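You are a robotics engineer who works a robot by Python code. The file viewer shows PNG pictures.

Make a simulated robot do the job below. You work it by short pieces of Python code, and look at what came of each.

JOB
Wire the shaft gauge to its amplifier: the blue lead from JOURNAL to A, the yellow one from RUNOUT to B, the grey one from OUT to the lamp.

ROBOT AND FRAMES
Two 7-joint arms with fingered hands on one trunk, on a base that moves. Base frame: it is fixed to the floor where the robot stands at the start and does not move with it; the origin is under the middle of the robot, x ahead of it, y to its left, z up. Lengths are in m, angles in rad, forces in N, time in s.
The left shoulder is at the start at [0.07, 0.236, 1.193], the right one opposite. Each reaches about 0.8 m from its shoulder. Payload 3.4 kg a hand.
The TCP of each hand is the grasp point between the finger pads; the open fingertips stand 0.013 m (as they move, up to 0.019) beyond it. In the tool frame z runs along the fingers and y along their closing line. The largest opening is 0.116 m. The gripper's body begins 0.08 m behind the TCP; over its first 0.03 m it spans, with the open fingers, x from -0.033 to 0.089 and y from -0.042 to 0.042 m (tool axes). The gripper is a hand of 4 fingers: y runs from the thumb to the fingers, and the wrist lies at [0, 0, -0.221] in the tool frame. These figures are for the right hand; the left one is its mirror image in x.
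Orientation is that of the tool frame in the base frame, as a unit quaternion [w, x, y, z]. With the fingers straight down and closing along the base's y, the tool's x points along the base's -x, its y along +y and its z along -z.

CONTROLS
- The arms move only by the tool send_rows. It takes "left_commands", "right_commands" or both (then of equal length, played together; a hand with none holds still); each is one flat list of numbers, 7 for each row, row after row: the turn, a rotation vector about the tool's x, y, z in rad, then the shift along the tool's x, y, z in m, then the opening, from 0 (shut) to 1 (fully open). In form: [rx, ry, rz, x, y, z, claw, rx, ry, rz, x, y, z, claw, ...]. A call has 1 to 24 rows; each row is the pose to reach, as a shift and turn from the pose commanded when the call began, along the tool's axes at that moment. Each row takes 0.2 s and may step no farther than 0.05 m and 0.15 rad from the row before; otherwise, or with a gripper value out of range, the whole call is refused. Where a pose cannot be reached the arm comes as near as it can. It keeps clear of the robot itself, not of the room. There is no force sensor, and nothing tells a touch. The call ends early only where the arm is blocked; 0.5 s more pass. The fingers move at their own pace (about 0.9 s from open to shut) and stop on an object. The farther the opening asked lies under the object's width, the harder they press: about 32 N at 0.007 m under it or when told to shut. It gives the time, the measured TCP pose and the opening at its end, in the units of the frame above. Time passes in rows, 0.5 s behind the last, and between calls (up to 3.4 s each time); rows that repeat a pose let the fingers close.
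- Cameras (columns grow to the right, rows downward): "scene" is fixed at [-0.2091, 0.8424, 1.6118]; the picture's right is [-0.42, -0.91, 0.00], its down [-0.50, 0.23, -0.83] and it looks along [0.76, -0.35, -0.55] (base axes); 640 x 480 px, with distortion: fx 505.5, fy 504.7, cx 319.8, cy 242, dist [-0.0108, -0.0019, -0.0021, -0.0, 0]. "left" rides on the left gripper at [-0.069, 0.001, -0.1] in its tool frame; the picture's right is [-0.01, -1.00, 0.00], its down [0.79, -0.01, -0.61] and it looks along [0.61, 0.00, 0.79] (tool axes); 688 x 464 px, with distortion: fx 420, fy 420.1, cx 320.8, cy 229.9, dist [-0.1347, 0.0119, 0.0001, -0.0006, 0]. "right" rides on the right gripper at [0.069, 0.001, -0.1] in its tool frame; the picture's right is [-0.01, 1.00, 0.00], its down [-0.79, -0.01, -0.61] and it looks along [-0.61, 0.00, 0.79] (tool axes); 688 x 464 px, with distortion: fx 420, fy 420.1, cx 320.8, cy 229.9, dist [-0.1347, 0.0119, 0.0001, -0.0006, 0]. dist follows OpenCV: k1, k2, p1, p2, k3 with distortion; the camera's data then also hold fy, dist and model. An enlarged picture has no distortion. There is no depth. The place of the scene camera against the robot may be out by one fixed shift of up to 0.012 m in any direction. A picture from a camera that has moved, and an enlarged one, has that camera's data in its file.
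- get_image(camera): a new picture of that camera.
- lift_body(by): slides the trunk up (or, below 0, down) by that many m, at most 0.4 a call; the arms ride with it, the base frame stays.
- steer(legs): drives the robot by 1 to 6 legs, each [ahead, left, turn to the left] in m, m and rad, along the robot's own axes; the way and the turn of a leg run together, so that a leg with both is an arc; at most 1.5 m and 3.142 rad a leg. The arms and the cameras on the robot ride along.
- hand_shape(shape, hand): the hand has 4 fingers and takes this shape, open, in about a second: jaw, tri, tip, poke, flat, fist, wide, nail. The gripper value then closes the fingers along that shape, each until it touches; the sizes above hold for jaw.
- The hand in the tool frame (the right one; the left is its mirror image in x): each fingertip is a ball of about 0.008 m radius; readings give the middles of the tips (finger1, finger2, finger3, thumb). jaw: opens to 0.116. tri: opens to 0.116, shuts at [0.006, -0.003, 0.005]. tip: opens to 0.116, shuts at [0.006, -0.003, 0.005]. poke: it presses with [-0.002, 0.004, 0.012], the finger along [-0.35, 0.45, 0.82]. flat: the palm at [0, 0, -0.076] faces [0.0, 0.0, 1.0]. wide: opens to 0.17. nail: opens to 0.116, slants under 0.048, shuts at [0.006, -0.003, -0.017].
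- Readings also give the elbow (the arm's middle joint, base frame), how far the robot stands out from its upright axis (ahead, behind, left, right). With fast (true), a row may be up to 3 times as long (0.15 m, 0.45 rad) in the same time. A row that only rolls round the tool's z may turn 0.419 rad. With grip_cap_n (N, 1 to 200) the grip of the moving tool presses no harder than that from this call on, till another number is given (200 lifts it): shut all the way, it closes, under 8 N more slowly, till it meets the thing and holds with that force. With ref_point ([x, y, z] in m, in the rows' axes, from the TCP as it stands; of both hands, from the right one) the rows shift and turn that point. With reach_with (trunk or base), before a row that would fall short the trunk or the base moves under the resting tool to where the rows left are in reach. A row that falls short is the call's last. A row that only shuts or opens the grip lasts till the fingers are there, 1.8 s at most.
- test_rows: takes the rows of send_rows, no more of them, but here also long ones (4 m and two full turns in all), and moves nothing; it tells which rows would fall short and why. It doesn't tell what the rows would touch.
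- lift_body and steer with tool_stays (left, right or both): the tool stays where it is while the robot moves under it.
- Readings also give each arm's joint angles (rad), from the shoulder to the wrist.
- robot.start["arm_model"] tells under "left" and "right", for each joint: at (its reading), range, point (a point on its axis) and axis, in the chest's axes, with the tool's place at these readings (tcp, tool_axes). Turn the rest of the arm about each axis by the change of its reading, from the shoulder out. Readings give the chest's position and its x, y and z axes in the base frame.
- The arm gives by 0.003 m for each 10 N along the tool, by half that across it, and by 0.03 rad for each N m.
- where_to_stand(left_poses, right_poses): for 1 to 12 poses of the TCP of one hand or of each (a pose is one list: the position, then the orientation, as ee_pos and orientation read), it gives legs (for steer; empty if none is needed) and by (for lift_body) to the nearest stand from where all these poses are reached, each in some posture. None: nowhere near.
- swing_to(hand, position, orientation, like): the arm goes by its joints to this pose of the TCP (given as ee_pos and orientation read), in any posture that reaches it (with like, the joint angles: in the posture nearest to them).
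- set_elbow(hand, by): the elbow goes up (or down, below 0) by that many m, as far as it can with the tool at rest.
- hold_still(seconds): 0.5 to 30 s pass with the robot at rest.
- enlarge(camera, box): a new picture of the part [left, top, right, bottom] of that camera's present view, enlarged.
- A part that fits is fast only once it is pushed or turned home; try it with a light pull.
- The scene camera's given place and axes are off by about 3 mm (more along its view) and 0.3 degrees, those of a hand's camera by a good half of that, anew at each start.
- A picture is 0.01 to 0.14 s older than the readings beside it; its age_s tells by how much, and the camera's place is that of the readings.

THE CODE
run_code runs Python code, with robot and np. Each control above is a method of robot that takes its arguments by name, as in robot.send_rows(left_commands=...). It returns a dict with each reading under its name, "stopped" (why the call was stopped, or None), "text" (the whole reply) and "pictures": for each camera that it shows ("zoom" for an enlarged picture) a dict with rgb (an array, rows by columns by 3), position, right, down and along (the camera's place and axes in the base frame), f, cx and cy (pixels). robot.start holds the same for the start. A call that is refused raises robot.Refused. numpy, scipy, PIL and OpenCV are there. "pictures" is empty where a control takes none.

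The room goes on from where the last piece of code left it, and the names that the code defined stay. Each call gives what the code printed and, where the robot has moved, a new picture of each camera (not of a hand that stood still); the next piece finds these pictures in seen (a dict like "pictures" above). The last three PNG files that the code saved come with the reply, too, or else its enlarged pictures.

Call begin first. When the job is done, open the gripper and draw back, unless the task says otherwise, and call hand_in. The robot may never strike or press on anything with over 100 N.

Request:
begin()

```text
The code runs in /workdir/runs/start0.
time_s: 0.0
left_ee_pos: [0.389, 0.4062, 1.2309]
left_orientation: [0.0, 0.0, 1.0, -0.001]
left_opening: 0.1159
left_shape: jaw
left_fingertips: [[-0.0196, 0.0662, 0.0054], [0.0196, 0.0664, 0.0052], [0.019, -0.0659, 0.0053], [-0.0195, -0.0664, 0.0055]]
left_joint angles: [-0.04, 2.162, 0.412, 1.607, -0.941, 1.848, -1.304]
left_elbow: [0.1021, 0.4548, 1.3519]
right_ee_pos: [0.405, 0.079, 1.1983]
right_orientation: [0.0, 0.001, 1.0, -0.001]
right_opening: 0.1159
right_shape: jaw
right_fingertips: [[0.0188, 0.0666, 0.0047], [-0.0182, 0.0658, 0.0048], [-0.0182, -0.0654, 0.005], [0.0193, -0.0656, 0.0045]]
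right_joint angles: [1.88, -0.084, -1.178, 1.204, 1.747, -2.011, -0.182]
right_elbow: [0.3252, -0.189, 1.2867]
trunk travel left (down, up): [-0.7, 0.24]
robot x, y, heading: [0.0005, 0.0036, 0.002]
stands out: [0.484, 0.263, 0.53, 0.292]
chest position: [0.0027, 0.0027, 1.1936]
chest axes: [[1.0, 0.0, -0.0023], [0.0, 1.0, -0.0017], [0.0023, 0.0017, 1.0]]
at 0 s; pictures: scene, right, left
```

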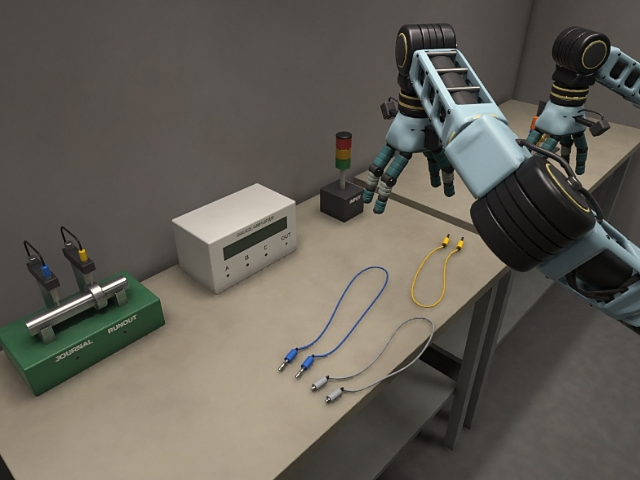

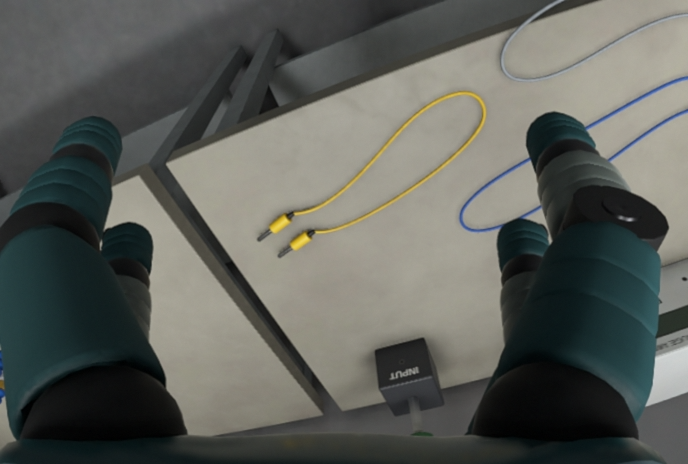

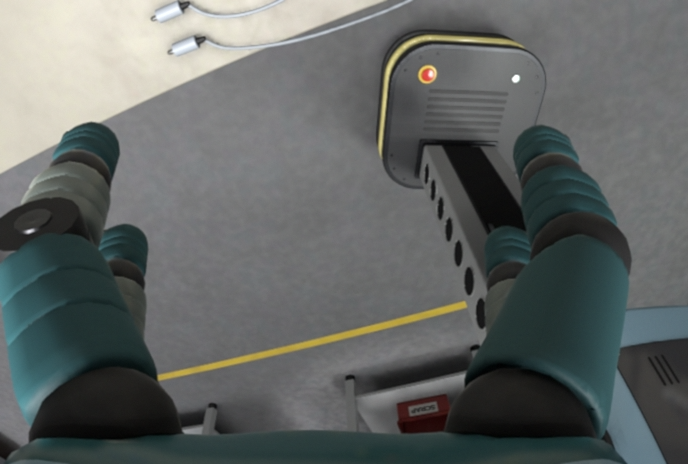

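```python
import numpy as np, cv2
from PIL import Image
print(robot.start.keys())
for k,v in robot.start.items():
    if k not in('pictures','text'): print(k, v)
for c,p in robot.start['pictures'].items():
    print(c,{k:v for k,v in p.items() if k!='rgb'})
r=robot.enlarge(camera='scene',box=[0,220,200,400]); Image.fromarray(r['pictures']['zoom']['rgb']).save('a.png')
print({k:v for k,v in r['pictures']['zoom'].items() if k!='rgb'}, r['pictures']['zoom']['rgb'].shape)
r=robot.enlarge(camera='scene',box=[160,120,380,300]); Image.fromarray(r['pictures']['zoom']['rgb']).save('b.png')
r=robot.enlarge(camera='scene',box=[260,320,380,420]); Image.fromarray(r['pictures']['zoom']['rgb']).save('c.png')
```

```text
dict_keys(['stopped', 'text', 'time_s', 'left_ee_pos', 'left_orientation', 'left_opening', 'left_shape', 'left_fingertips', 'left_joint angles', 'left_elbow', 'right_ee_pos', 'right_orientation', 'right_opening', 'right_shape', 'right_fingertips', 'right_joint angles', 'right_elbow', 'trunk travel left (down, up)', 'robot x, y, heading', 'stands out', 'chest position', 'chest axes', 'pictures', 'arm_model'])
stopped None
time_s 0.0
left_ee_pos [0.389, 0.4062, 1.2309]
left_orientation [0.0, 0.0, 1.0, -0.001]
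left_opening 0.1159
left_shape jaw
left_fingertips [[-0.0196, 0.0662, 0.0054], [0.0196, 0.0664, 0.0052], [0.019, -0.0659, 0.0053], [-0.0195, -0.0664, 0.0055]]
left_joint angles [-0.04, 2.162, 0.412, 1.607, -0.941, 1.848, -1.304]
left_elbow [0.1021, 0.4548, 1.3519]
right_ee_pos [0.405, 0.079, 1.1983]
right_orientation [0.0, 0.001, 1.0, -0.001]
right_opening 0.1159
right_shape jaw
right_fingertips [[0.0188, 0.0666, 0.0047], [-0.0182, 0.0658, 0.0048], [-0.0182, -0.0654, 0.005], [0.0193, -0.0656, 0.0045]]
right_joint angles [1.88, -0.084, -1.178, 1.204, 1.747, -2.011, -0.182]
right_elbow [0.3252, -0.189, 1.2867]
trunk travel left (down, up) [-0.7, 0.24]
robot x, y, heading [0.0005, 0.0036, 0.002]
stands out [0.484, 0.263, 0.53, 0.292]
chest position [0.0027, 0.0027, 1.1936]
chest axes [[1.0, 0.0, -0.0023], [0.0, 1.0, -0.0017], [0.0023, 0.0017, 1.0]]
arm_model {'left': {'at': [-0.03962, 2.16229, 0.4126, 1.60692, -0.94056, 1.84918, -1.30428], 'range': [[-1.15192, 2.96706], [-0.40143, 2.56563], [-2.56563, 2.56563], [0.03491, 2.51327], [-2.86234, 2.86234], [-2.00713, 2.00713], [-3.00197, 3.00197]], 'point': [[0.0672, 0.1671, 0.0005], [0.0672, 0.234, 0.0007], [0.0689, 0.3021, 0.0465], [0.0995, 0.4544, 0.162], [0.191, 0.4532, 0.2053], [0.3823, 0.4009, 0.2626], [0.3825, 0.401, 0.2076]], 'axis': [[0.0, -1.0, -0.0017], [0.9993, 0.0001, -0.0373], [-0.0208, -0.8292, -0.5586], [0.3723, 0.5121, -0.774], [-0.9265, 0.2538, -0.2777], [0.2633, 0.9647, 0.0035], [-0.0038, -0.0026, 1.0]], 'slides': [False, False, False, False, False, False, False], 'tcp': [0.3831, 0.4014, 0.0412], 'tool_axes': [[-1.0, -0.0001, -0.0038], [-0.0001, 1.0, 0.0026], [0.0038, 0.0026, -1.0]]}, 'right': {'at': [1.87955, -0.08308, -1.17845, 1.20393, 1.74673, -2.01079, -0.18221], 'range': [[-1.15192, 2.96706], [-0.40143,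 2.56563], [-2.56563, 2.56563], [0.03491, 2.51327], [-2.86234, 2.86234], [-2.00713, 2.00713], [-3.00197, 3.00197]], 'point': [[0.0672, -0.1713, 0.0], [0.0672, -0.2382, -0.0002], [0.145, -0.2314, 0.0249], [0.3212, -0.1892, 0.0931], [0.3644, -0.1102, 0.1394], [0.398, 0.0732, 0.2279], [0.3982, 0.0734, 0.1729]], 'axis': [[0.0, -1.0, -0.0017], [0.3061, 0.0017, -0.952], [0.9487, 0.0825, 0.3052], [-0.2526, -0.3826, 0.8887], [0.1628, 0.8886, 0.4289], [0.9833, -0.1821, 0.0041], [0.0046, 0.0024, -1.0]], 'slides': [False, False, False, False, False, False, False], 'tcp': [0.399, 0.0737, 0.0065], 'tool_axes': [[-1.0, 0.0009, -0.0046], [0.0009, 1.0, 0.0024], [0.0046, 0.0024, -1.0]]}}
scene {'position': array([-0.2091,  0.8424,  1.6118]), 'right': array([-0.4236, -0.9059,  0.    ]), 'down': array([-0.5006,  0.2341, -0.8335]), 'along': array([ 0.755 , -0.353 , -0.5526]), 'f': 505.5, 'cx': 319.8, 'cy': 242.0, 'fy': 504.7, 'dist': array([-0.0108, -0.0019, -0.0021, -0.    ,  0.    ]), 'model': 'radial', 'age_s': 0.105}
right {'position': array([0.3362, 0.0773, 1.2974]), 'right': array([ 0.0106,  0.9999, -0.0023]), 'down': array([ 0.7966, -0.0071,  0.6045]), 'along': array([ 0.6045, -0.0082, -0.7966]), 'f': 420.0, 'cx': 320.8, 'cy': 229.9, 'fy': 420.1, 'dist': array([-1.347e-01,  1.190e-02,  1.000e-04, -6.000e-04,  0.000e+00]), 'model': 'radial', 'age_s': 0.084}
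left {'position': array([0.4581, 0.4066, 1.3322]), 'right': array([ 0.0085, -1.    ,  0.003 ]), 'down': array([-0.7945, -0.0049,  0.6072]), 'along': array([-0.6072, -0.0076, -0.7945]), 'f': 420.0, 'cx': 320.8, 'cy': 229.9, 'fy': 420.1, 'dist': array([-1.347e-01,  1.190e-02,  1.000e-04, -6.000e-04,  0.000e+00]), 'model': 'radial', 'age_s': 0.093}
{'position': array([-0.2091,  0.8424,  1.6118]), 'right': array([-0.4236, -0.9059,  0.    ]), 'down': array([-0.5006,  0.2341, -0.8335]), 'along': array([ 0.755 , -0.353 , -0.5526]), 'f': 1333.6, 'cx': 862.5, 'cy': 57.9, 'age_s': 0.105} (480, 640, 3)
at 0 s; pictures: a.png, b.png, c.png
```

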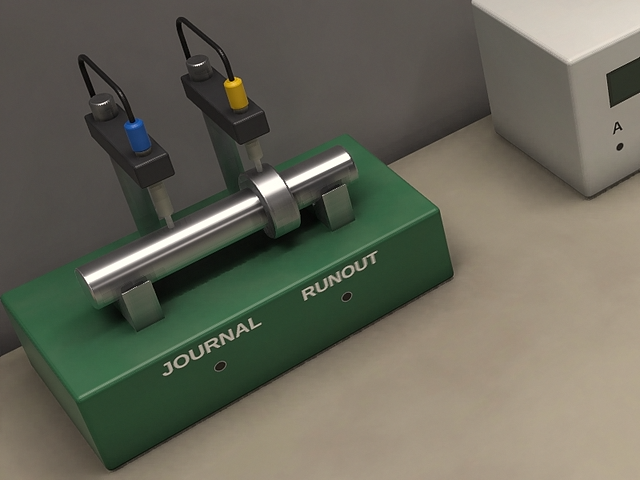

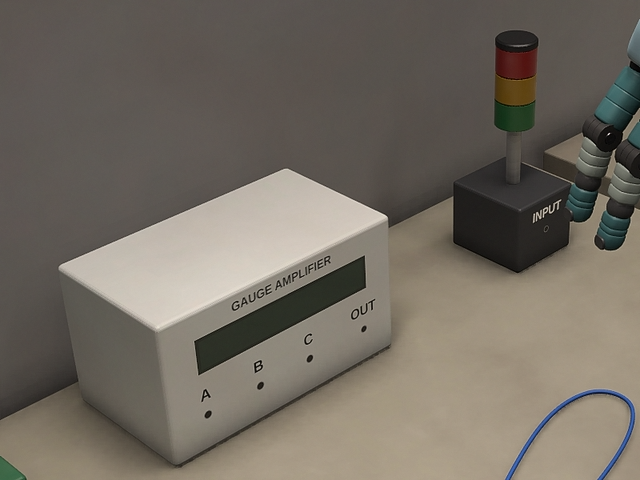

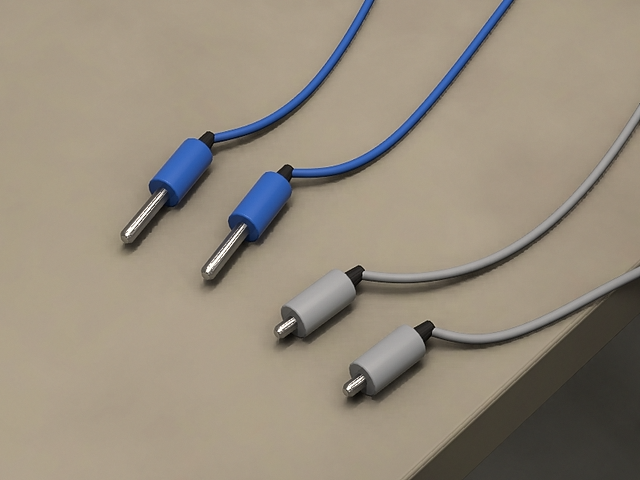

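```python
from scipy.spatial.transform import Rotation as Rot
np.set_printoptions(precision=4,suppress=True,linewidth=150)
def q2R(q): return Rot.from_quat([q[1],q[2],q[3],q[0]]).as_matrix()
def R2q(R):
    q=Rot.from_matrix(R).as_quat(); return [float(q[3]),float(q[0]),float(q[1]),float(q[2])]
def camK(p):
    K=np.array([[p['f'],0,p['cx']],[0,p.get('fy',p['f']),p['cy']],[0,0,1.]])
    d=np.array(p['dist'],float) if 'dist' in p else np.zeros(5)
    Rm=np.array([p['right'],p['down'],p['along']],float)
    return K,d,Rm
def ray(p,uv):
    K,d,Rm=camK(p)
    xy=cv2.undistortPointsIter(np.array([[uv]],float),K,d,None,None,(3,100,1e-10))[0,0]
    v=Rm.T@np.array([xy[0],xy[1],1.]); return np.array(p['position'],float),v/np.linalg.norm(v)
def proj(p,X):
    K,d,Rm=camK(p)
    X=np.atleast_2d(np.array(X,float))
    Xc=(X-np.array(p['position']))@Rm.T
    return cv2.projectPoints(Xc,np.zeros(3),np.zeros(3),K,d)[0][:,0].squeeze()
def onz(p,uv,z):
    o,v=ray(p,uv); return o+v*(z-o[2])/v[2]
def onplane(p,uv,P,n):
    o,v=ray(p,uv); return o+v*np.dot(np.array(P)-o,n)/np.dot(v,n)
def tri(obs):
    A=np.zeros((3,3));b=np.zeros(3);rs=[]
    for p,uv in obs:
        o,v=ray(p,uv);M=np.eye(3)-np.outer(v,v);A+=M;b+=M@o;rs.append((o,M))
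    X=np.linalg.solve(A,b)
    return X,[round(float(np.linalg.norm(M@(X-o))),4) for o,M in rs]
def save(p,name):
    Image.fromarray(p['rgb']).save(name)
def zoom(cam,box,name=None):
    p=robot.enlarge(camera=cam,box=[int(b) for b in box])['pictures']['zoom']
    if name: save(p,name)
    return p
S0=robot.start['pictures']
z1=zoom('right',[240,180,340,280],'a.png')
z2=zoom('scene',[420,220,480,270],'b.png')
z3=zoom('right',[350,320,470,420],'c.png')
print(z1['rgb'].shape)
```

```text
(459, 688, 3)
at 0 s; pictures: a.png, b.png, c.png
```

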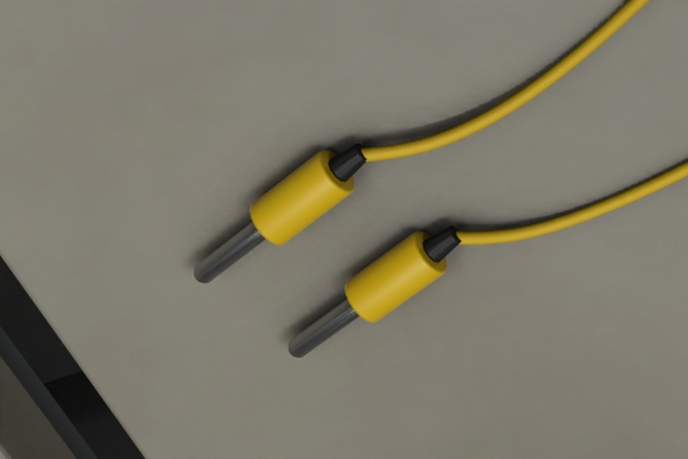

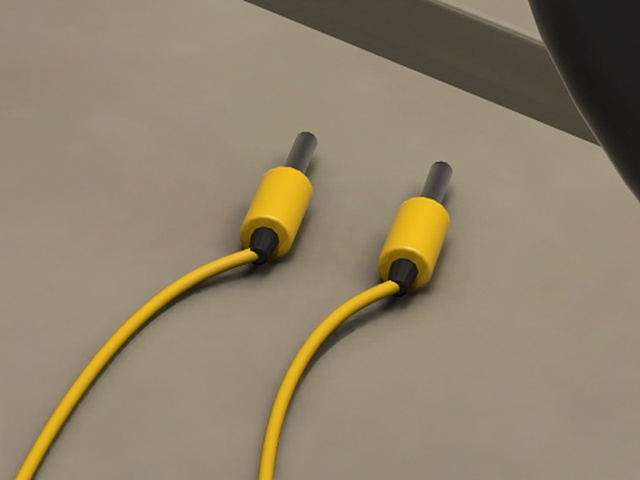

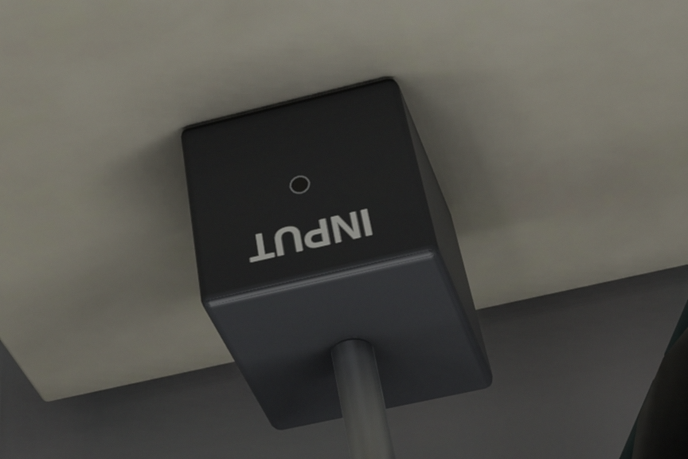

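```python
print(tri([(z1,(200,276)),(z2,(442,167))]), tri([(z1,(296,350)),(z2,(307,137))]))
print(tri([(z1,(362,154)),(z2,(401,289))]), tri([(z1,(456,235)),(z2,(260,257))]))
zb=zoom('scene',[160,120,380,300])
print('lamp socket',tri([(z3,(299.5,184.5)),(zb,(546,228.5))]))
print('lamp corners',tri([(z3,(398,78)),(zb,(518,272))]),tri([(z3,(438,252)),(zb,(519,211))]))
```

```text
(array([ 0.6895, -0.0136,  0.8495]), [0.003, 0.003]) (array([0.7173, 0.0134, 0.8511]), [0.003, 0.003])
(array([0.6447, 0.0367, 0.8496]), [0.0037, 0.0037]) (array([0.6735, 0.0631, 0.8503]), [0.0035, 0.0035])
lamp socket (array([0.9183, 0.2032, 0.8859]), [0.0032, 0.0032])
lamp corners (array([0.9013, 0.2456, 0.8498]), [0.0028, 0.0028]) (array([0.9034, 0.2454, 0.9249]), [0.0031, 0.0031])
at 0 s; pictures: 008_zoom.png
```

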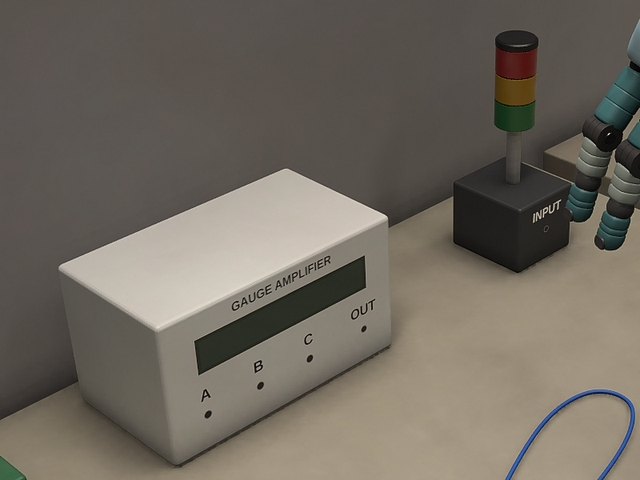

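```python
sc=S0['scene']; ZT=0.845
pts={'gauge front L':(37,397),'gauge front R':(165,323),'gauge back L':(2,348),'amp FL':(217,294),'amp FR':(297,250),'amp BL':(179,265),
'lamp FL':(345,223),'table front 1':(275,479),'table front 2':(510,268),'table back':(130,283),'table left':(14,479),'table left2':(0,452),
'blue1':(291,356),'blue2':(307,363),'grey1':(320,384),'grey2':(335,396),'blue loop':(380,267),'grey loop':(425,319),'yel loop':(422,307),'y1':(446,241),'y2':(460,244)}
for k,v in pts.items(): print(k,onz(sc,v,ZT))
img=np.ones((900,900,3),np.uint8)*255
# top view
xs=np.linspace(1.2,0.0,900); ys=np.linspace(1.1,-0.1,900)
G=np.stack([np.repeat(xs,900),np.tile(ys,900),np.full(810000,ZT)],1)
uv=proj(sc,G).reshape(900,900,2).astype(np.float32)
top=cv2.remap(sc['rgb'],uv[...,0],uv[...,1],cv2.INTER_LINEAR)
Image.fromarray(top).save('a.png')
```

```text
gauge front L [0.5836 1.0594 0.845 ]
gauge front R [0.6889 0.8007 0.845 ]
gauge back L [0.7544 1.1259 0.845 ]
amp FL [0.7389 0.669  0.845 ]
amp FR [0.8292 0.4244 0.845 ]
amp BL [0.8944 0.726  0.845 ]
lamp FL [0.8983 0.2437 0.845 ]
table front 1 [0.2417 0.7113 0.845 ]
table front 2 [ 0.5236 -0.0357  0.845 ]
table back [0.8699 0.851  0.845 ]
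table left [0.4179 1.094  0.845 ]
table left2 [0.4823 1.1171 0.845 ]
blue1 [0.4797 0.5855 0.845 ]
blue2 [0.4483 0.5636 0.845 ]
grey1 [0.3882 0.5627 0.845 ]
grey2 [0.3501 0.5494 0.845 ]
blue loop [0.6684 0.2623 0.845 ]
grey loop [0.4564 0.2719 0.845 ]
yel loop [0.4932 0.2545 0.845 ]
y1 [0.6955 0.0357 0.845 ]
y2 [0.6671 0.0102 0.845 ]
at 0 s; pictures: a.png
```

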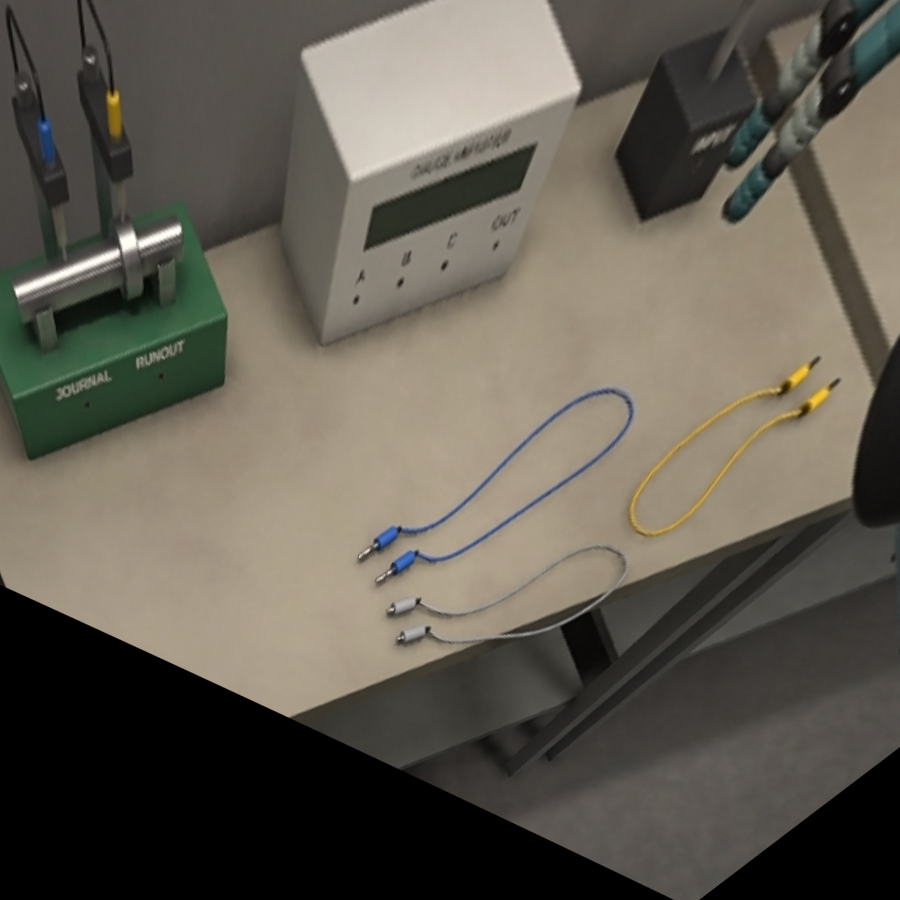

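```python
last={}
def upd(r):
    global last
    last=r
    if r.get('stopped'): print('STOPPED',r['stopped'])
    return r
for shp in ['tri','nail','tip']:
    r=upd(robot.hand_shape(shape=shp,hand='right'))
    print(shp,'open',r['right_opening'],r['right_fingertips'])
    for o in [0.3,0.13]:
        r=upd(robot.send_rows(right_commands=[0,0,0,0,0,0,o]))
        print('  ',o,r['right_opening'],r['right_fingertips'])
    zoom('scene',[500,80,620,190],f'{shp}.png')
print(r['text'])
```

```text
tri open 0.1159 [[0.0188, 0.0666, 0.0047], [-0.0182, 0.0658, 0.0048], [-0.0182, -0.0654, 0.005], [0.0193, -0.0656, 0.0045]]
   0.3 0.0352 [[0.0189, 0.0254, 0.0038], [-0.0191, 0.0248, 0.0035], [-0.0188, -0.0253, 0.0037], [0.0192, -0.025, 0.004]]
   0.13 0.014 [[0.0184, 0.0131, 0.004], [-0.0189, 0.0127, 0.0037], [-0.0198, -0.0135, 0.0034], [0.0188, -0.0153, 0.0053]]
nail open 0.1138 [[0.0191, 0.0641, 0.0044], [-0.0186, 0.0644, 0.0054], [-0.0189, -0.0653, 0.0053], [0.0183, -0.0652, 0.0046]]
   0.3 0.0328 [[0.0192, 0.0244, -0.0164], [-0.0196, 0.0244, -0.0165], [-0.0189, -0.024, -0.0177], [0.0196, -0.0239, -0.0169]]
   0.13 0.0152 [[0.0193, 0.015, -0.018], [-0.0187, 0.0152, -0.018], [-0.0184, -0.0146, -0.0183], [0.0194, -0.0154, -0.0176]]
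tip open 0.1137 [[0.0196, 0.0641, 0.0055], [-0.0182, 0.0642, 0.0048], [-0.0192, -0.0646, 0.005], [0.0185, -0.0654, 0.005]]
   0.3 0.0337 [[0.0191, 0.0252, 0.0045], [-0.0189, 0.0254, 0.0051], [-0.0194, -0.0257, 0.0049], [0.0189, -0.0251, 0.0056]]
   0.13 0.0148 [[0.0185, 0.0141, 0.0047], [-0.0191, 0.0148, 0.0053], [-0.0188, -0.0152, 0.0044], [0.0191, -0.0154, 0.0042]]
time_s: 13.7
left_ee_pos: [0.3886, 0.4061, 1.231]
left_orientation: [-0.001, 0.0, 1.0, -0.001]
left_opening: 0.1159
left_shape: jaw
left_fingertips: [[-0.0196, 0.0662, 0.0054], [0.0196, 0.0664, 0.0052], [0.019, -0.0659, 0.0053], [-0.0195, -0.0664, 0.0055]]
left_joint angles: [-0.038, 2.162, 0.412, 1.607, -0.939, 1.85, -1.304]
left_elbow: [0.1021, 0.4548, 1.3519]
right_ee_pos: [0.4027, 0.0773, 1.198]
right_orientation: [-0.001, 0.001, 1.0, -0.001]
right_opening: 0.0148
right_shape: tip
right_fingertips: [[0.0185, 0.0141, 0.0047], [-0.0191, 0.0148, 0.0053], [-0.0188, -0.0152, 0.0044], [0.0191, -0.0154, 0.0042]]
right_joint angles: [1.88, -0.079, -1.176, 1.213, 1.751, -2.014, -0.176]
right_elbow: [0.3266, -0.1853, 1.288]
right joints allow a turn about the tool's z of: [3.665, -2.793]
trunk travel left (down, up): [-0.7, 0.24]
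robot x, y, heading: [0.0005, 0.0036, 0.002]
stands out: [0.484, 0.263, 0.53, 0.292]
chest position: [0.0027, 0.0027, 1.1936]
chest axes: [[1.0, 0.0, -0.0023], [0.0, 1.0, -0.0017], [0.0023, 0.0017, 1.0]]
at 14 s; pictures: scene, right, tri.png, nail.png, tip.png
```

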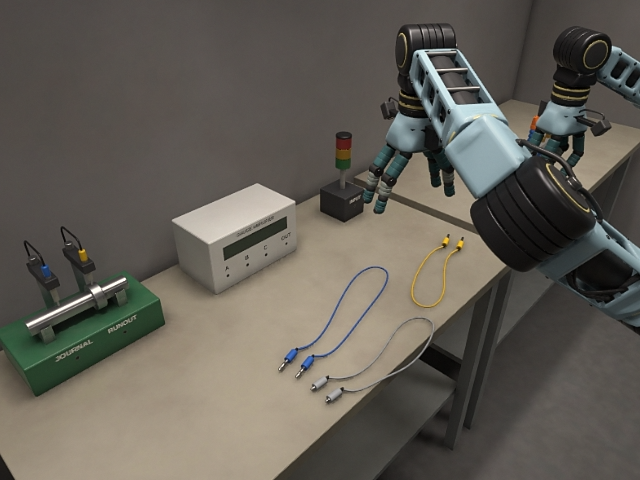

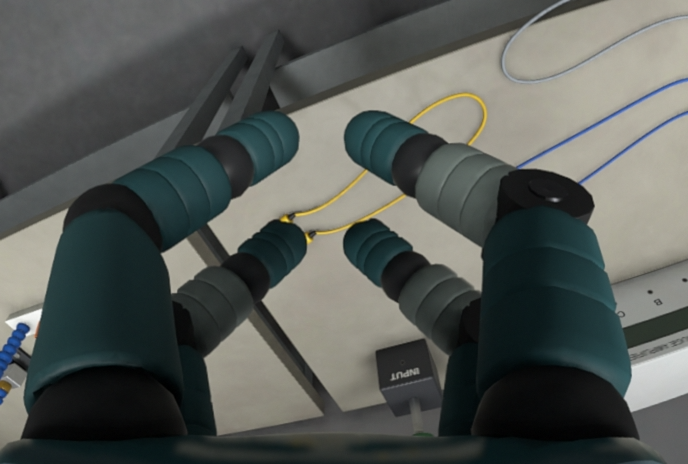

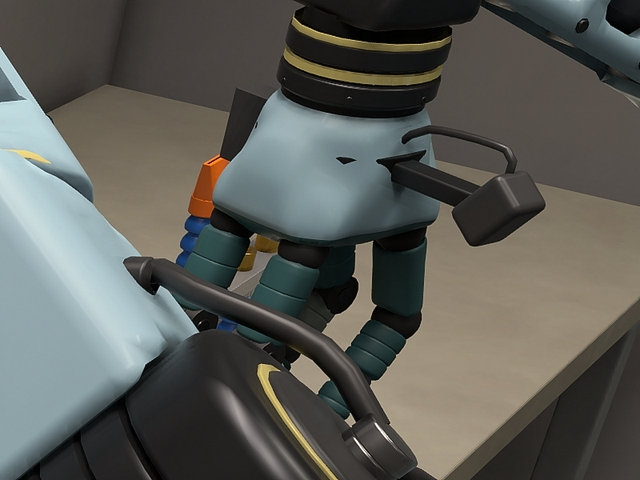

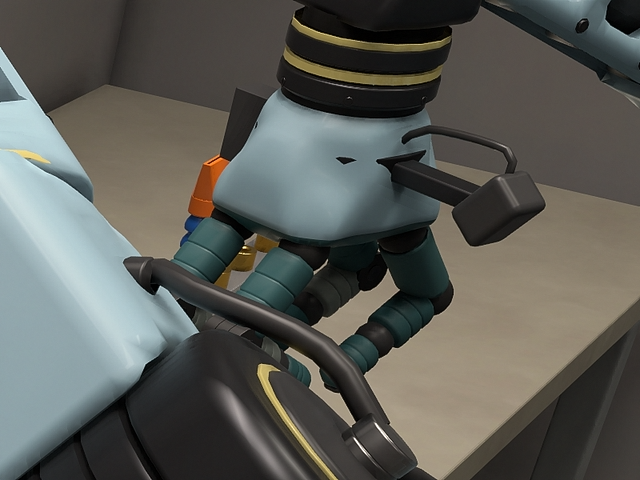

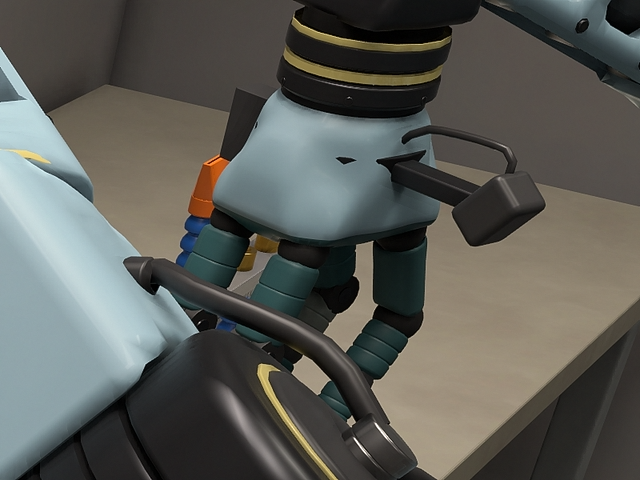

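```python
r=upd(robot.hand_shape(shape='jaw',hand='right'))
r=upd(robot.send_rows(right_commands=[0,0,0,0,0,0,0.13]))
print(r['right_opening'],r['right_fingertips'])
L=S0['left']
for z in [0.05,0.15,0.25]:
    print(z,[onz(L,uv,z)[:2] for uv in [(378,150),(385,55),(450,33),(520,42),(547,90),(400,186)]])
zoom('left',[360,10,580,210],'a.png')
zoom('scene',[330,270,570,480],'b.png')
zoom('left',[140,0,230,65],'c.png')
```

```text
0.0169 [[0.0191, 0.0152, 0.0045], [-0.0187, 0.0165, 0.0046], [-0.0194, -0.0152, 0.0043], [0.0193, -0.0163, 0.004]]
0.05 [array([-0.1809,  0.2039]), array([0.135 , 0.2085]), array([0.2064, 0.0217]), array([ 0.1934, -0.1994]), array([ 0.0497, -0.3297]), array([-0.3222,  0.1122])]
0.15 [array([-0.1311,  0.2197]), array([0.1602, 0.2239]), array([0.2261, 0.0517]), array([ 0.2141, -0.1522]), array([ 0.0815, -0.2723]), array([-0.2613,  0.1352])]
0.25 [array([-0.0812,  0.2355]), array([0.1854, 0.2394]), array([0.2457, 0.0817]), array([ 0.2347, -0.1049]), array([ 0.1134, -0.2149]), array([-0.2005,  0.1582])]
at 17 s; pictures: scene, a.png, b.png, c.png
```

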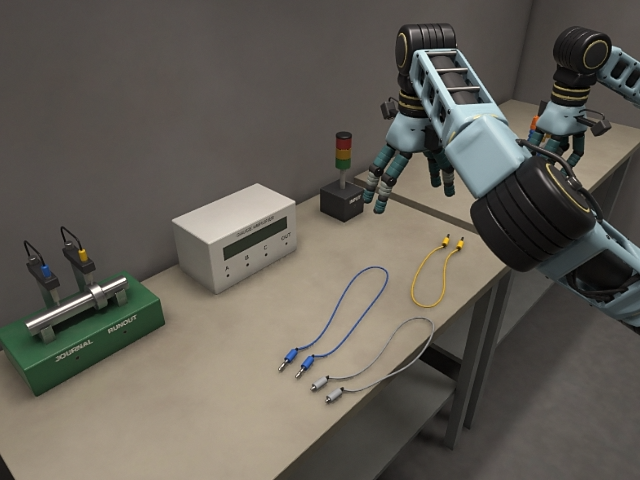

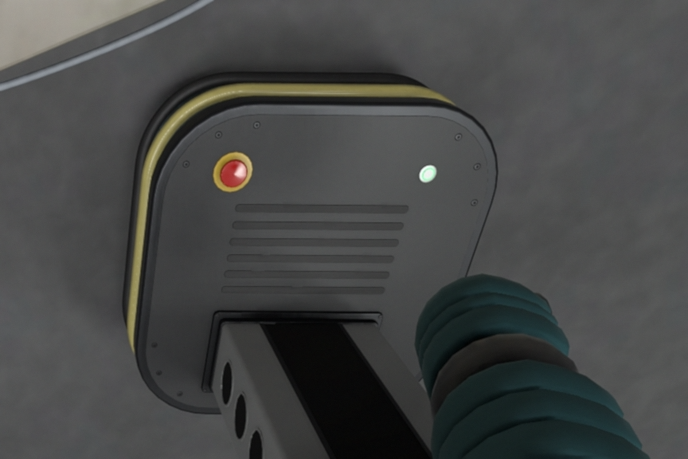

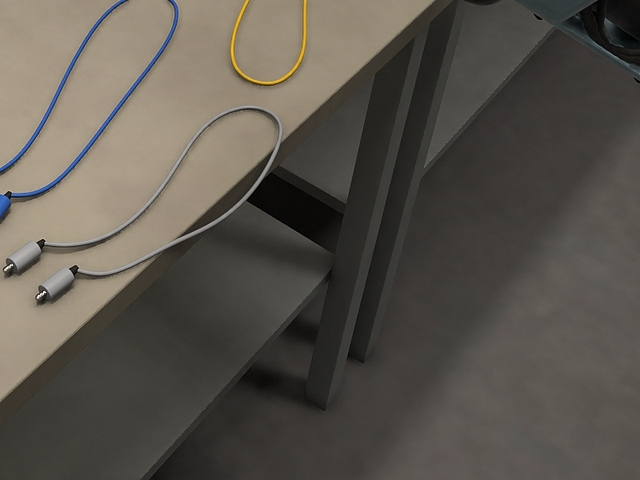

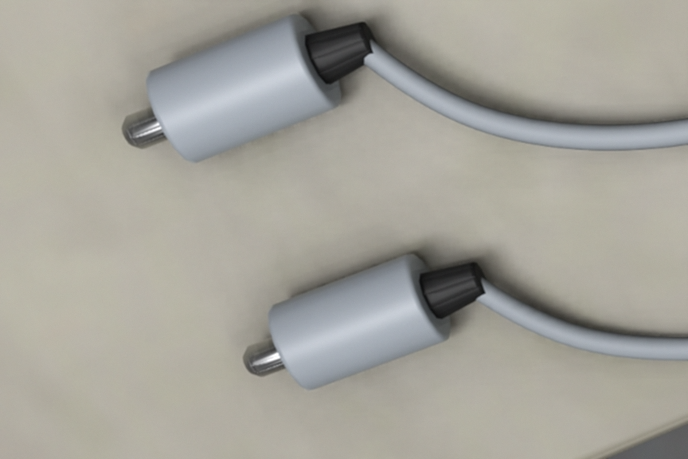

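```python
A=0.361
U=np.array([np.cos(A),np.sin(A),0]); W=np.array([-np.sin(A),np.cos(A),0]); Z=np.array([0,0,1.])
def B(u,w,z): return U*u+W*w+Z*z
def toB(X): X=np.array(X,float); return np.array([X@U,X@W,X[2]])
print('leg',toB(onz(sc,(452,449),0)))
def pose(h,r=None):
    r=r or last
    return np.array(r[h+'_ee_pos']),q2R(r[h+'_orientation'])
def drive_to(u,w,head,**kw):
    x,y,th=last['robot x, y, heading']
    T=B(u,w,0); d=T[:2]-np.array([x,y])
    ah=d@np.array([np.cos(th),np.sin(th)]); le=d@np.array([-np.sin(th),np.cos(th)])
    legs=[]
    dth=head+A-th
    if np.hypot(ah,le)>0.005: legs.append([float(ah),float(le),0.])
    if abs(dth)>0.01: legs.append([0.,0.,float(dth)])
    r=upd(robot.steer(legs=legs,**kw))
    x,y,th=r['robot x, y, heading']; print('robot at',toB([x,y,0])[:2],th-A)
    return r
r=upd(robot.steer(legs=[[0,0,A]]))
r=drive_to(0.14,0.35,0)
print(r['text'])
```

```text
leg [ 0.5234 -0.2474  0.    ]
robot at [0.143 0.352] 0.006000000000000005
time_s: 20.9
left_ee_pos: [0.2234, 0.8952, 1.2296]
left_orientation: [-0.002, -0.184, 0.983, -0.001]
left_opening: 0.1159
left_shape: jaw
left_fingertips: [[-0.0196, 0.0662, 0.0054], [0.0196, 0.0664, 0.0052], [0.019, -0.0659, 0.0053], [-0.0195, -0.0664, 0.0055]]
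left_joint angles: [-0.037, 2.164, 0.415, 1.613, -0.935, 1.852, -1.299]
left_elbow: [-0.0618, 0.8395, 1.3548]
right_ee_pos: [0.3552, 0.5942, 1.198]
right_orientation: [0.0, -0.183, 0.983, -0.002]
right_opening: 0.0162
right_shape: jaw
right_fingertips: [[0.0193, 0.015, 0.0052], [-0.019, 0.0168, 0.0051], [-0.0195, -0.0161, 0.005], [0.0193, -0.0163, 0.004]]
right_joint angles: [1.878, -0.07, -1.173, 1.225, 1.752, -2.016, -0.171]
right_elbow: [0.377, 0.3156, 1.2843]
trunk travel left (down, up): [-0.7, 0.24]
robot x, y, heading: [0.0095, 0.3798, 0.367]
stands out: [0.485, 0.263, 0.534, 0.289]
chest position: [0.0092, 0.3823, 1.1923]
chest axes: [[0.9324, 0.3613, -0.0039], [-0.3613, 0.9324, -0.0049], [0.0019, 0.006, 1.0]]
at 21 s; pictures: scene, right, left
```

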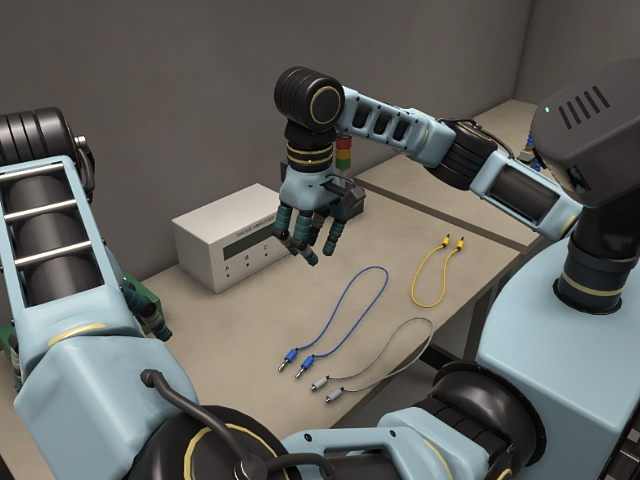

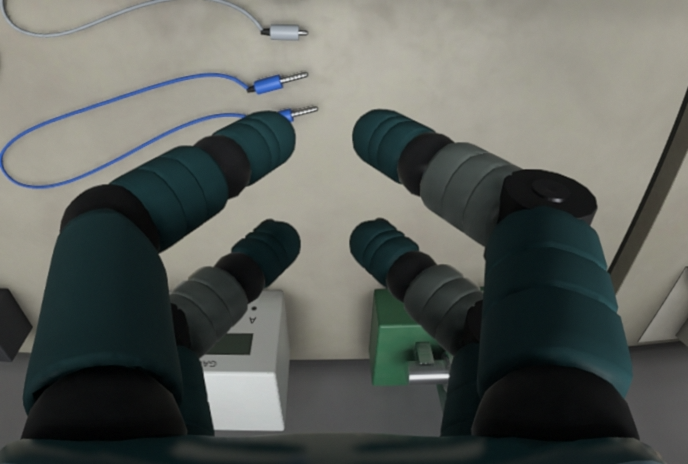

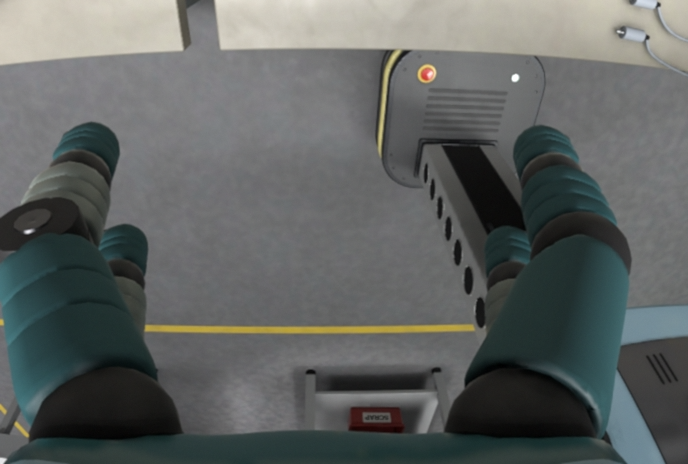

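```python
from scipy.optimize import least_squares
AM=robot.start['arm_model']
def fk(h,q):
    m=AM[h]; R=np.eye(3); t=np.zeros(3); pts=[]
    for i in range(7):
        p=np.array(m['point'][i]); a=np.array(m['axis'][i]); a=a/np.linalg.norm(a)
        pts.append(R@p+t)
        Ri=Rot.from_rotvec(a*(q[i]-m['at'][i])).as_matrix()
        t=R@(p-Ri@p)+t; R=R@Ri
    T=np.array(m['tool_axes']).T
    return R@np.array(m['tcp'])+t, R@T, np.array(pts)
def chest(r=None):
    r=r or last
    return np.array(r['chest position']),np.array(r['chest axes']).T
def chest_at(u,w,head,z): return B(u,w,z),Rot.from_euler('z',A+head).as_matrix()
c,Rc=chest()
for h in ['left','right']:
    p,R,pts=fk(h,last[h+'_joint angles']); print(c+Rc@p-pose(h)[0], Rot.from_matrix((Rc@R).T@pose(h)[1]).as_rotvec(), c+Rc@pts[3]-last[h+'_elbow'])
def Rtool(h,yaw,th,roll=0):
    d=U*np.cos(yaw)+W*np.sin(yaw)
    z=d*np.sin(th)-Z*np.cos(th); x=d*np.cos(th)+Z*np.sin(th)
    if h=='left': x=-x
    R=np.stack([x,np.cross(z,x),z],1)
    return Rot.from_rotvec(d*roll).as_matrix()@R
def iks(h,P,R,ch=None,n=25,seed=0):
    c,Rc=ch or chest(); Pl=Rc.T@(P-c); Rl=Rc.T@R
    rg=np.array(AM[h]['range']); rng=np.random.default_rng(seed); out=[]
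    mid=rg.mean(1); half=(rg[:,1]-rg[:,0])/2
    def f(q):
        p,Rr,_=fk(h,q); return np.r_[p-Pl,0.3*Rot.from_matrix(Rl.T@Rr).as_rotvec()]
    for k in range(n):
        q0=mid+half*rng.uniform(-.8,.8,7)
        s=least_squares(f,q0,bounds=(rg[:,0]+.03,rg[:,1]-.03),max_nfev=40)
        if np.linalg.norm(s.fun)<1e-3:
            q=s.x; el=toB(c+Rc@fk(h,q)[2][3])
            out.append((float(np.min(np.minimum(q-rg[:,0],rg[:,1]-q))),q,el))
    out.sort(key=lambda a:-a[0]); return out
def show(o,k=8):
    for m,q,el in o[:k]: print('  m%.2f'%m,np.round(q,2),'elbow',np.round(el,2))
d2r=np.deg2rad
import time
t=time.time()
print('pick blue'); show(iks('right',B(.655,.378,.87),Rtool('right',d2r(105),d2r(72))))
print('ins A'); show(iks('right',B(.9,.33,.90),Rtool('right',0,d2r(72))))
print(time.time()-t)
```

```text
[-0.0024 -0.0029  0.0012] [-0.0015  0.0015 -0.0027] [-0.0004  0.003  -0.0026]
[-0.0012 -0.0031  0.0003] [ 0.001   0.0019 -0.0004] [0.0022 0.0038 0.0007]
pick blue
  m0.47 [ 0.76  0.07 -0.46  0.71  1.62 -1.53 -0.16] elbow [0.42 0.11 1.01]
  m0.37 [ 0.73 -0.03 -0.18  0.71  1.34 -1.63 -0.16] elbow [0.42 0.13 1.01]
  m0.14 [ 1.    0.26 -1.29  0.71 -0.69  1.29  2.86] elbow [0.45 0.07 1.05]
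  m0.12 [ 1.36  0.17 -2.35  0.71 -2.74 -1.24 -0.62] elbow [0.48 0.09 1.12]
  m0.04 [ 0.83  0.16 -0.74  0.71 -1.24  1.44  2.97] elbow [0.43 0.09 1.02]
  m0.03 [ 1.36 -0.37  2.35  0.71 -1.12 -1.7  -0.79] elbow [0.46 0.2  1.12]
ins A
  m0.22 [ 0.99 -0.1  -1.12  0.6   2.64  0.63 -0.04] elbow [0.44 0.17 1.05]
  m0.15 [ 0.84 -0.23 -0.54  0.6  -0.9  -0.52  2.85] elbow [0.42 0.19 1.04]
  m0.13 [ 0.82 -0.27 -0.4   0.6   2.14  0.48 -0.34] elbow [0.42 0.2  1.03]
  m0.11 [ 1.39 -0.18 -2.45  0.6  -2.75  0.65  0.58] elbow [0.47 0.19 1.12]
  m0.09 [ 1.39 -0.18 -2.42  0.6  -2.77  0.66  0.56] elbow [0.47 0.19 1.12]
  m0.05 [ 0.8  -0.35 -0.14  0.6  -1.2  -0.41  2.72] elbow [0.41 0.22 1.03]
  m0.04 [ 0.91 -0.15 -0.82  0.6  -0.7  -0.58  2.96] elbow [0.43 0.18 1.04]
  m0.04 [ 0.8  -0.37 -0.1   0.6   1.91  0.4  -0.43] elbow [0.41 0.22 1.04]
8.458982229232788
at 21 s; pictures: none, as the robot has not moved
```

```python
CMD={}
OP={'left':1.0,'right':0.13}
def sync(h): CMD[h]=pose(h)
def rows_to(h,wps,step=0.03,astep=0.10,hold=0):
    P0,R0=CMD[h]; Pp,Rp=P0,R0; rows=[]
    for P,R,o in wps:
        rv=Rot.from_matrix(Rp.T@R).as_rotvec()
        n=max(1,int(np.ceil(max(np.linalg.norm(P-Pp)/step,np.linalg.norm(rv)/astep)-1e-6)))
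        for i in range(1,n+1):
            rows.append((Pp+(P-Pp)*i/n,Rp@Rot.from_rotvec(rv*i/n).as_matrix(),o))
        Pp,Rp=P,R
    rows+= [rows[-1]]*hold
    return rows
def flat(h,rows):
    P0,R0=CMD[h]; out=[]
    for P,R,o in rows: out+=list(Rot.from_matrix(R0.T@R).as_rotvec())+list(R0.T@(P-P0))+[o]
    return [float(x) for x in out]
def rep(h):
    P,R=pose(h); Pc,Rc_=CMD[h]
    print(h,'at',toB(P),'err mm',np.round(toB(P-Pc)*1000,1),'deg',np.round(np.rad2deg(toB(Rot.from_matrix(R@Rc_.T).as_rotvec())),2),'open',last[h+'_opening'],'q',np.round(last[h+'_joint angles'],2),'elb',np.round(toB(last[h+'_elbow']),2))
def path(h,wps,step=0.03,astep=0.10,hold=0,quiet=False,**kw):
    rows=rows_to(h,wps,step,astep,hold)
    for i in range(0,len(rows),24):
        ch=rows[i:i+24]
        r=upd(robot.send_rows(**{h+'_commands':flat(h,ch)},**kw))
        OP[h]=ch[-1][2]
        CMD[h]=(ch[-1][0],ch[-1][1])
        if r.get('stopped'):
            rep(h); sync(h); print(r['text'][:600]); return False
    if not quiet: rep(h)
    return True
def go(h,P=None,R=None,o=None,**kw):
    return path(h,[(CMD[h][0] if P is None else np.array(P),CMD[h][1] if R is None else R,OP[h] if o is None else o)],**kw)
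def test(h,wps):
    rows=[(P,R,o) for P,R,o in wps]
    r=robot.test_rows(**{h+'_commands':flat(h,rows)}); print(r['text'])
def swing(h,P,R,like=None):
    kw={} if like is None else {'like':[float(x) for x in like]}
    r=upd(robot.swing_to(hand=h,position=[float(x) for x in P],orientation=R2q(R),**kw))
    CMD[h]=(np.array(P),R); rep(h)
    if r.get('stopped'): sync(h)
def pic(cam,name=None):
    p=robot.get_image(camera=cam)['pictures'][cam]
    if name: save(p,name)
    return p
sync('left');sync('right')
P=B(.72,.30,1.15);R=Rtool('right',d2r(20),d2r(60))
o=iks('right',P,R,n=15);show(o)
```

```text
m0.48 [ 1.48  0.72 -1.26  2.03 -2.38  1.21 -0.56] elbow [ 0.44 -0.04  1.18]
  m0.48 [ 1.6   0.75 -1.38  2.03 -2.34  1.15 -0.49] elbow [ 0.43 -0.05  1.2 ]
  m0.46 [ 1.4   0.7  -1.17  2.03 -2.41  1.25 -0.6 ] elbow [ 0.44 -0.04  1.17]
  m0.05 [-1.1   2.41  1.29  2.03 -2.24  0.93 -0.27] elbow [ 0.42 -0.04  1.29]
  m0.05 [ 2.58  0.42 -2.45  2.03  0.92 -0.53 -2.95] elbow [0.37 0.02 1.4 ]
  m0.04 [-0.8   2.52  0.96  2.03 -2.2   0.74 -0.07] elbow [ 0.4  -0.02  1.35]
  m0.03 [-1.12  2.4   1.31  2.03 -2.25  0.94 -0.28] elbow [ 0.42 -0.04  1.28]
at 21 s; pictures: none, as the robot has not moved
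```

```python
def _rot(a,t):
    K=np.array([[0,-a[2],a[1]],[a[2],0,-a[0]],[-a[1],a[0],0]]); return np.eye(3)+np.sin(t)*K+(1-np.cos(t))*K@K
_M={h:(np.array(AM[h]['point']),np.array(AM[h]['axis'])/np.linalg.norm(AM[h]['axis'],axis=1)[:,None],np.array(AM[h]['at']),np.array(AM[h]['tcp']),np.array(AM[h]['tool_axes']).T,np.array(AM[h]['range'])) for h in ['left','right']}
def fkj(h,q):
    Pt,Ax,at,tcp,T,rg=_M[h]; R=np.eye(3); t=np.zeros(3); pts=np.zeros((7,3)); axs=np.zeros((7,3))
    for i in range(7):
        pts[i]=R@Pt[i]+t; axs[i]=R@Ax[i]
        Ri=_rot(Ax[i],q[i]-at[i]); t=R@(Pt[i]-Ri@Pt[i])+t; R=R@Ri
    p=R@tcp+t
    J=np.vstack([np.cross(axs,p-pts).T,0.3*axs.T])
    return p,R@T,pts,J
def ikb(h,P,R,q0,ch=None,it=80):
    c,Rc=ch or chest(); Pl=Rc.T@(P-c); Rl=Rc.T@R; rg=_M[h][5]; q=np.array(q0,float)
    for k in range(it):
        p,Rr,pts,J=fkj(h,q)
        e=np.r_[Pl-p,0.3*Rot.from_matrix(Rl@Rr.T).as_rotvec()]
        Jp=J.T@np.linalg.inv(J@J.T+1e-4*np.eye(6))
        g=np.exp(-(q-rg[:,0])*3)-np.exp(-(rg[:,1]-q)*3)
        n=np.linalg.svd(J)[2][-1]
        dq=Jp@e+(n*(n@g)*0.5 if k<it-10 else 0)
        dq*=min(1,0.3/np.abs(dq).max()) if np.abs(dq).max()>0 else 1
        q=np.clip(q+dq,rg[:,0]+.01,rg[:,1]-.01)
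    p,Rr,pts,J=fkj(h,q); e=np.r_[Pl-p,0.3*Rot.from_matrix(Rl@Rr.T).as_rotvec()]
    return np.linalg.norm(e),float(np.min(np.minimum(q-rg[:,0],rg[:,1]-q))),q,toB(c+Rc@pts[3])
def pr(lbl,s): print(lbl,'err%.3f m%.2f'%s[:2],np.round(s[2],2),'elb',np.round(s[3],2))
qR=[1.0,0.4,-1.0,0.9,1.8,0.3,0]
for z in [1.0,1.06,1.12]:
  for dw in [0.15,0.05,-0.05]:
    pr(f'ins z{z} dw{dw}',ikb('right',B(.905,0,.90),Rtool('right',0,d2r(75)),qR,chest_at(.18,dw,0,z)))
    pr(f'   pre',ikb('right',B(.85,0,.90),Rtool('right',0,d2r(75)),qR,chest_at(.18,dw,0,z)))
for z in [1.0,1.06,1.12]:
  for w in [0.45,0.35,0.25]:
    pr(f'pick z{z} w{w}',ikb('right',B(.655,.378,.87),Rtool('right',d2r(105),d2r(75)),[1,.3,-1,.9,1.6,-1.5,0],chest_at(.18,w,0,z)))
```

```text
ins z1.0 dw0.15 err0.014 m0.01 [ 0.65 -0.15 -0.13  1.54  2.85  0.91 -1.4 ] elb [ 0.43 -0.04  0.8 ]
   pre err0.015 m0.01 [ 0.49 -0.09 -0.21  1.82  2.85  1.03 -1.36] elb [ 0.4  -0.06  0.77]
ins z1.0 dw0.05 err0.000 m0.14 [ 0.77 -0.15 -0.44  1.37  2.72  0.96 -1.  ] elb [ 0.45 -0.14  0.82]
   pre err0.000 m0.15 [ 0.62 -0.09 -0.51  1.65  2.71  1.1  -1.01] elb [ 0.43 -0.15  0.79]
ins z1.0 dw-0.05 err0.000 m0.11 [ 0.96 -0.29 -0.64  1.03  2.61  0.98 -0.69] elb [ 0.47 -0.19  0.87]
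   pre err0.000 m0.18 [ 0.8  -0.22 -0.73  1.35  2.6   1.15 -0.73] elb [ 0.45 -0.21  0.83]
ins z1.06 dw0.15 err0.013 m0.01 [ 0.58  0.02 -0.29  1.49  2.85  0.79 -1.16] elb [ 0.42 -0.09  0.85]
   pre err0.011 m0.01 [ 0.43  0.12 -0.36  1.76  2.85  0.91 -1.09] elb [ 0.39 -0.11  0.82]
ins z1.06 dw0.05 err0.000 m0.19 [ 0.7  -0.08 -0.52  1.31  2.67  0.86 -0.85] elb [ 0.44 -0.15  0.87]
   pre err0.000 m0.20 [ 0.55 -0.01 -0.58  1.6   2.66  0.99 -0.85] elb [ 0.41 -0.17  0.84]
ins z1.06 dw-0.05 err0.000 m0.14 [ 0.9  -0.26 -0.72  0.95  2.54  0.89 -0.54] elb [ 0.46 -0.2   0.92]
   pre err0.000 m0.22 [ 0.73 -0.18 -0.79  1.3   2.54  1.06 -0.6 ] elb [ 0.44 -0.22  0.88]
ins z1.12 dw0.15 err0.000 m0.04 [ 0.59  0.2  -0.53  1.39  2.82  0.7  -0.79] elb [ 0.42 -0.13  0.91]
   pre err0.000 m0.06 [ 0.44  0.31 -0.57  1.67  2.8   0.82 -0.74] elb [ 0.38 -0.16  0.89]
ins z1.12 dw0.05 err0.000 m0.28 [ 0.67 -0.03 -0.61  1.2   2.58  0.75 -0.64] elb [ 0.44 -0.16  0.92]
   pre err0.000 m0.29 [ 0.51  0.05 -0.67  1.5   2.58  0.89 -0.66] elb [ 0.4  -0.18  0.89]
ins z1.12 dw-0.05 err0.000 m0.14 [ 0.87 -0.26 -0.79  0.8   2.43  0.8  -0.33] elb [ 0.46 -0.2   0.97]
   pre err0.000 m0.24 [ 0.69 -0.16 -0.85  1.19  2.46  0.97 -0.43] elb [ 0.43 -0.22  0.93]
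pick z1.0 w0.45 err0.000 m0.55 [ 0.84  0.65 -0.68  1.45  2.21 -1.46  0.31] elb [0.43 0.06 0.86]
pick z1.0 w0.35 err0.000 m0.72 [ 0.91  0.46 -0.81  1.44  2.11 -1.28  0.39] elb [0.46 0.01 0.86]
pick z1.0 w0.25 err0.000 m0.63 [ 1.02  0.23 -0.95  1.29  2.05 -1.13  0.41] elb [ 0.49 -0.03  0.87]
pick z1.06 w0.45 err0.000 m0.56 [ 0.77  0.63 -0.72  1.37  2.18 -1.45  0.16] elb [0.42 0.07 0.91]
pick z1.06 w0.35 err0.000 m0.73 [ 0.83  0.44 -0.84  1.36  2.09 -1.28  0.24] elb [0.45 0.02 0.9 ]
pick z1.06 w0.25 err0.000 m0.61 [ 0.93  0.21 -0.97  1.21  2.04 -1.13  0.27] elb [ 0.47 -0.02  0.91]
pick z1.12 w0.45 err0.000 m0.55 [ 0.72  0.58 -0.76  1.24  2.16 -1.45  0.01] elb [0.42 0.08 0.95]
pick z1.12 w0.35 err0.000 m0.72 [ 0.77  0.39 -0.86  1.23  2.08 -1.29  0.09] elb [0.44 0.03 0.94]
pick z1.12 w0.25 err0.000 m0.56 [ 0.85  0.16 -0.97  1.06  2.04 -1.15  0.1 ] elb [ 0.46 -0.01  0.95]
at 21 s; pictures: none, as the robot has not moved
```

```python
P=B(.76,.40,1.08);R=Rtool('right',d2r(25),d2r(75))
s=ikb('right',P,R,[0.9,0.3,-1.1,1.5,2.3,0.5,-0.2]); pr('s',s)
```

```text
s err0.072 m0.01 [ 0.41 -0.26 -0.42  1.8   2.85  0.97 -1.55] elb [0.34 0.2  0.96]
at 21 s; pictures: none, as the robot has not moved
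```

```python
for (u,w,z,yaw,th) in [(.80,.30,1.0,0,65),(.80,.30,1.05,0,60),(.78,.40,1.0,10,65),(.75,.40,1.0,60,60),(.75,.35,1.05,45,55),(.7,.4,1.05,90,50)]:
    P=B(u,w,z);R=Rtool('right',d2r(yaw),d2r(th))
    pr(str((u,w,z,yaw,th)),ikb('right',P,R,[1.2,0.4,-1.3,1.5,2.3,0.3,0]))
```

```text
(0.8, 0.3, 1.0, 0, 65) err0.000 m0.13 [ 0.48 -0.11 -0.47  1.62  2.73  1.1  -1.04] elb [0.36 0.16 0.97]
(0.8, 0.3, 1.05, 0, 60) err0.000 m0.10 [ 0.59 -0.23 -0.36  1.64  2.77  1.29 -1.21] elb [0.38 0.19 0.99]
(0.78, 0.4, 1.0, 10, 65) err0.000 m0.10 [ 0.53 -0.19 -0.61  1.53  2.76  1.06 -1.03] elb [0.37 0.19 0.98]
(0.75, 0.4, 1.0, 60, 60) err0.000 m0.92 [ 1.18  0.51 -1.29  1.49  1.42 -0.58  1.35] elb [0.45 0.01 1.11]
(0.75, 0.35, 1.05, 45, 55) err0.017 m0.01 [ 2.29  0.27 -2.56  1.71  2.29  0.07  1.64] elb [0.43 0.06 1.35]
(0.7, 0.4, 1.05, 90, 50) err0.000 m0.80 [ 1.32  0.4  -1.16  1.26  1.88 -1.16  0.72] elb [0.47 0.04 1.14]
at 21 s; pictures: none, as the robot has not moved
```

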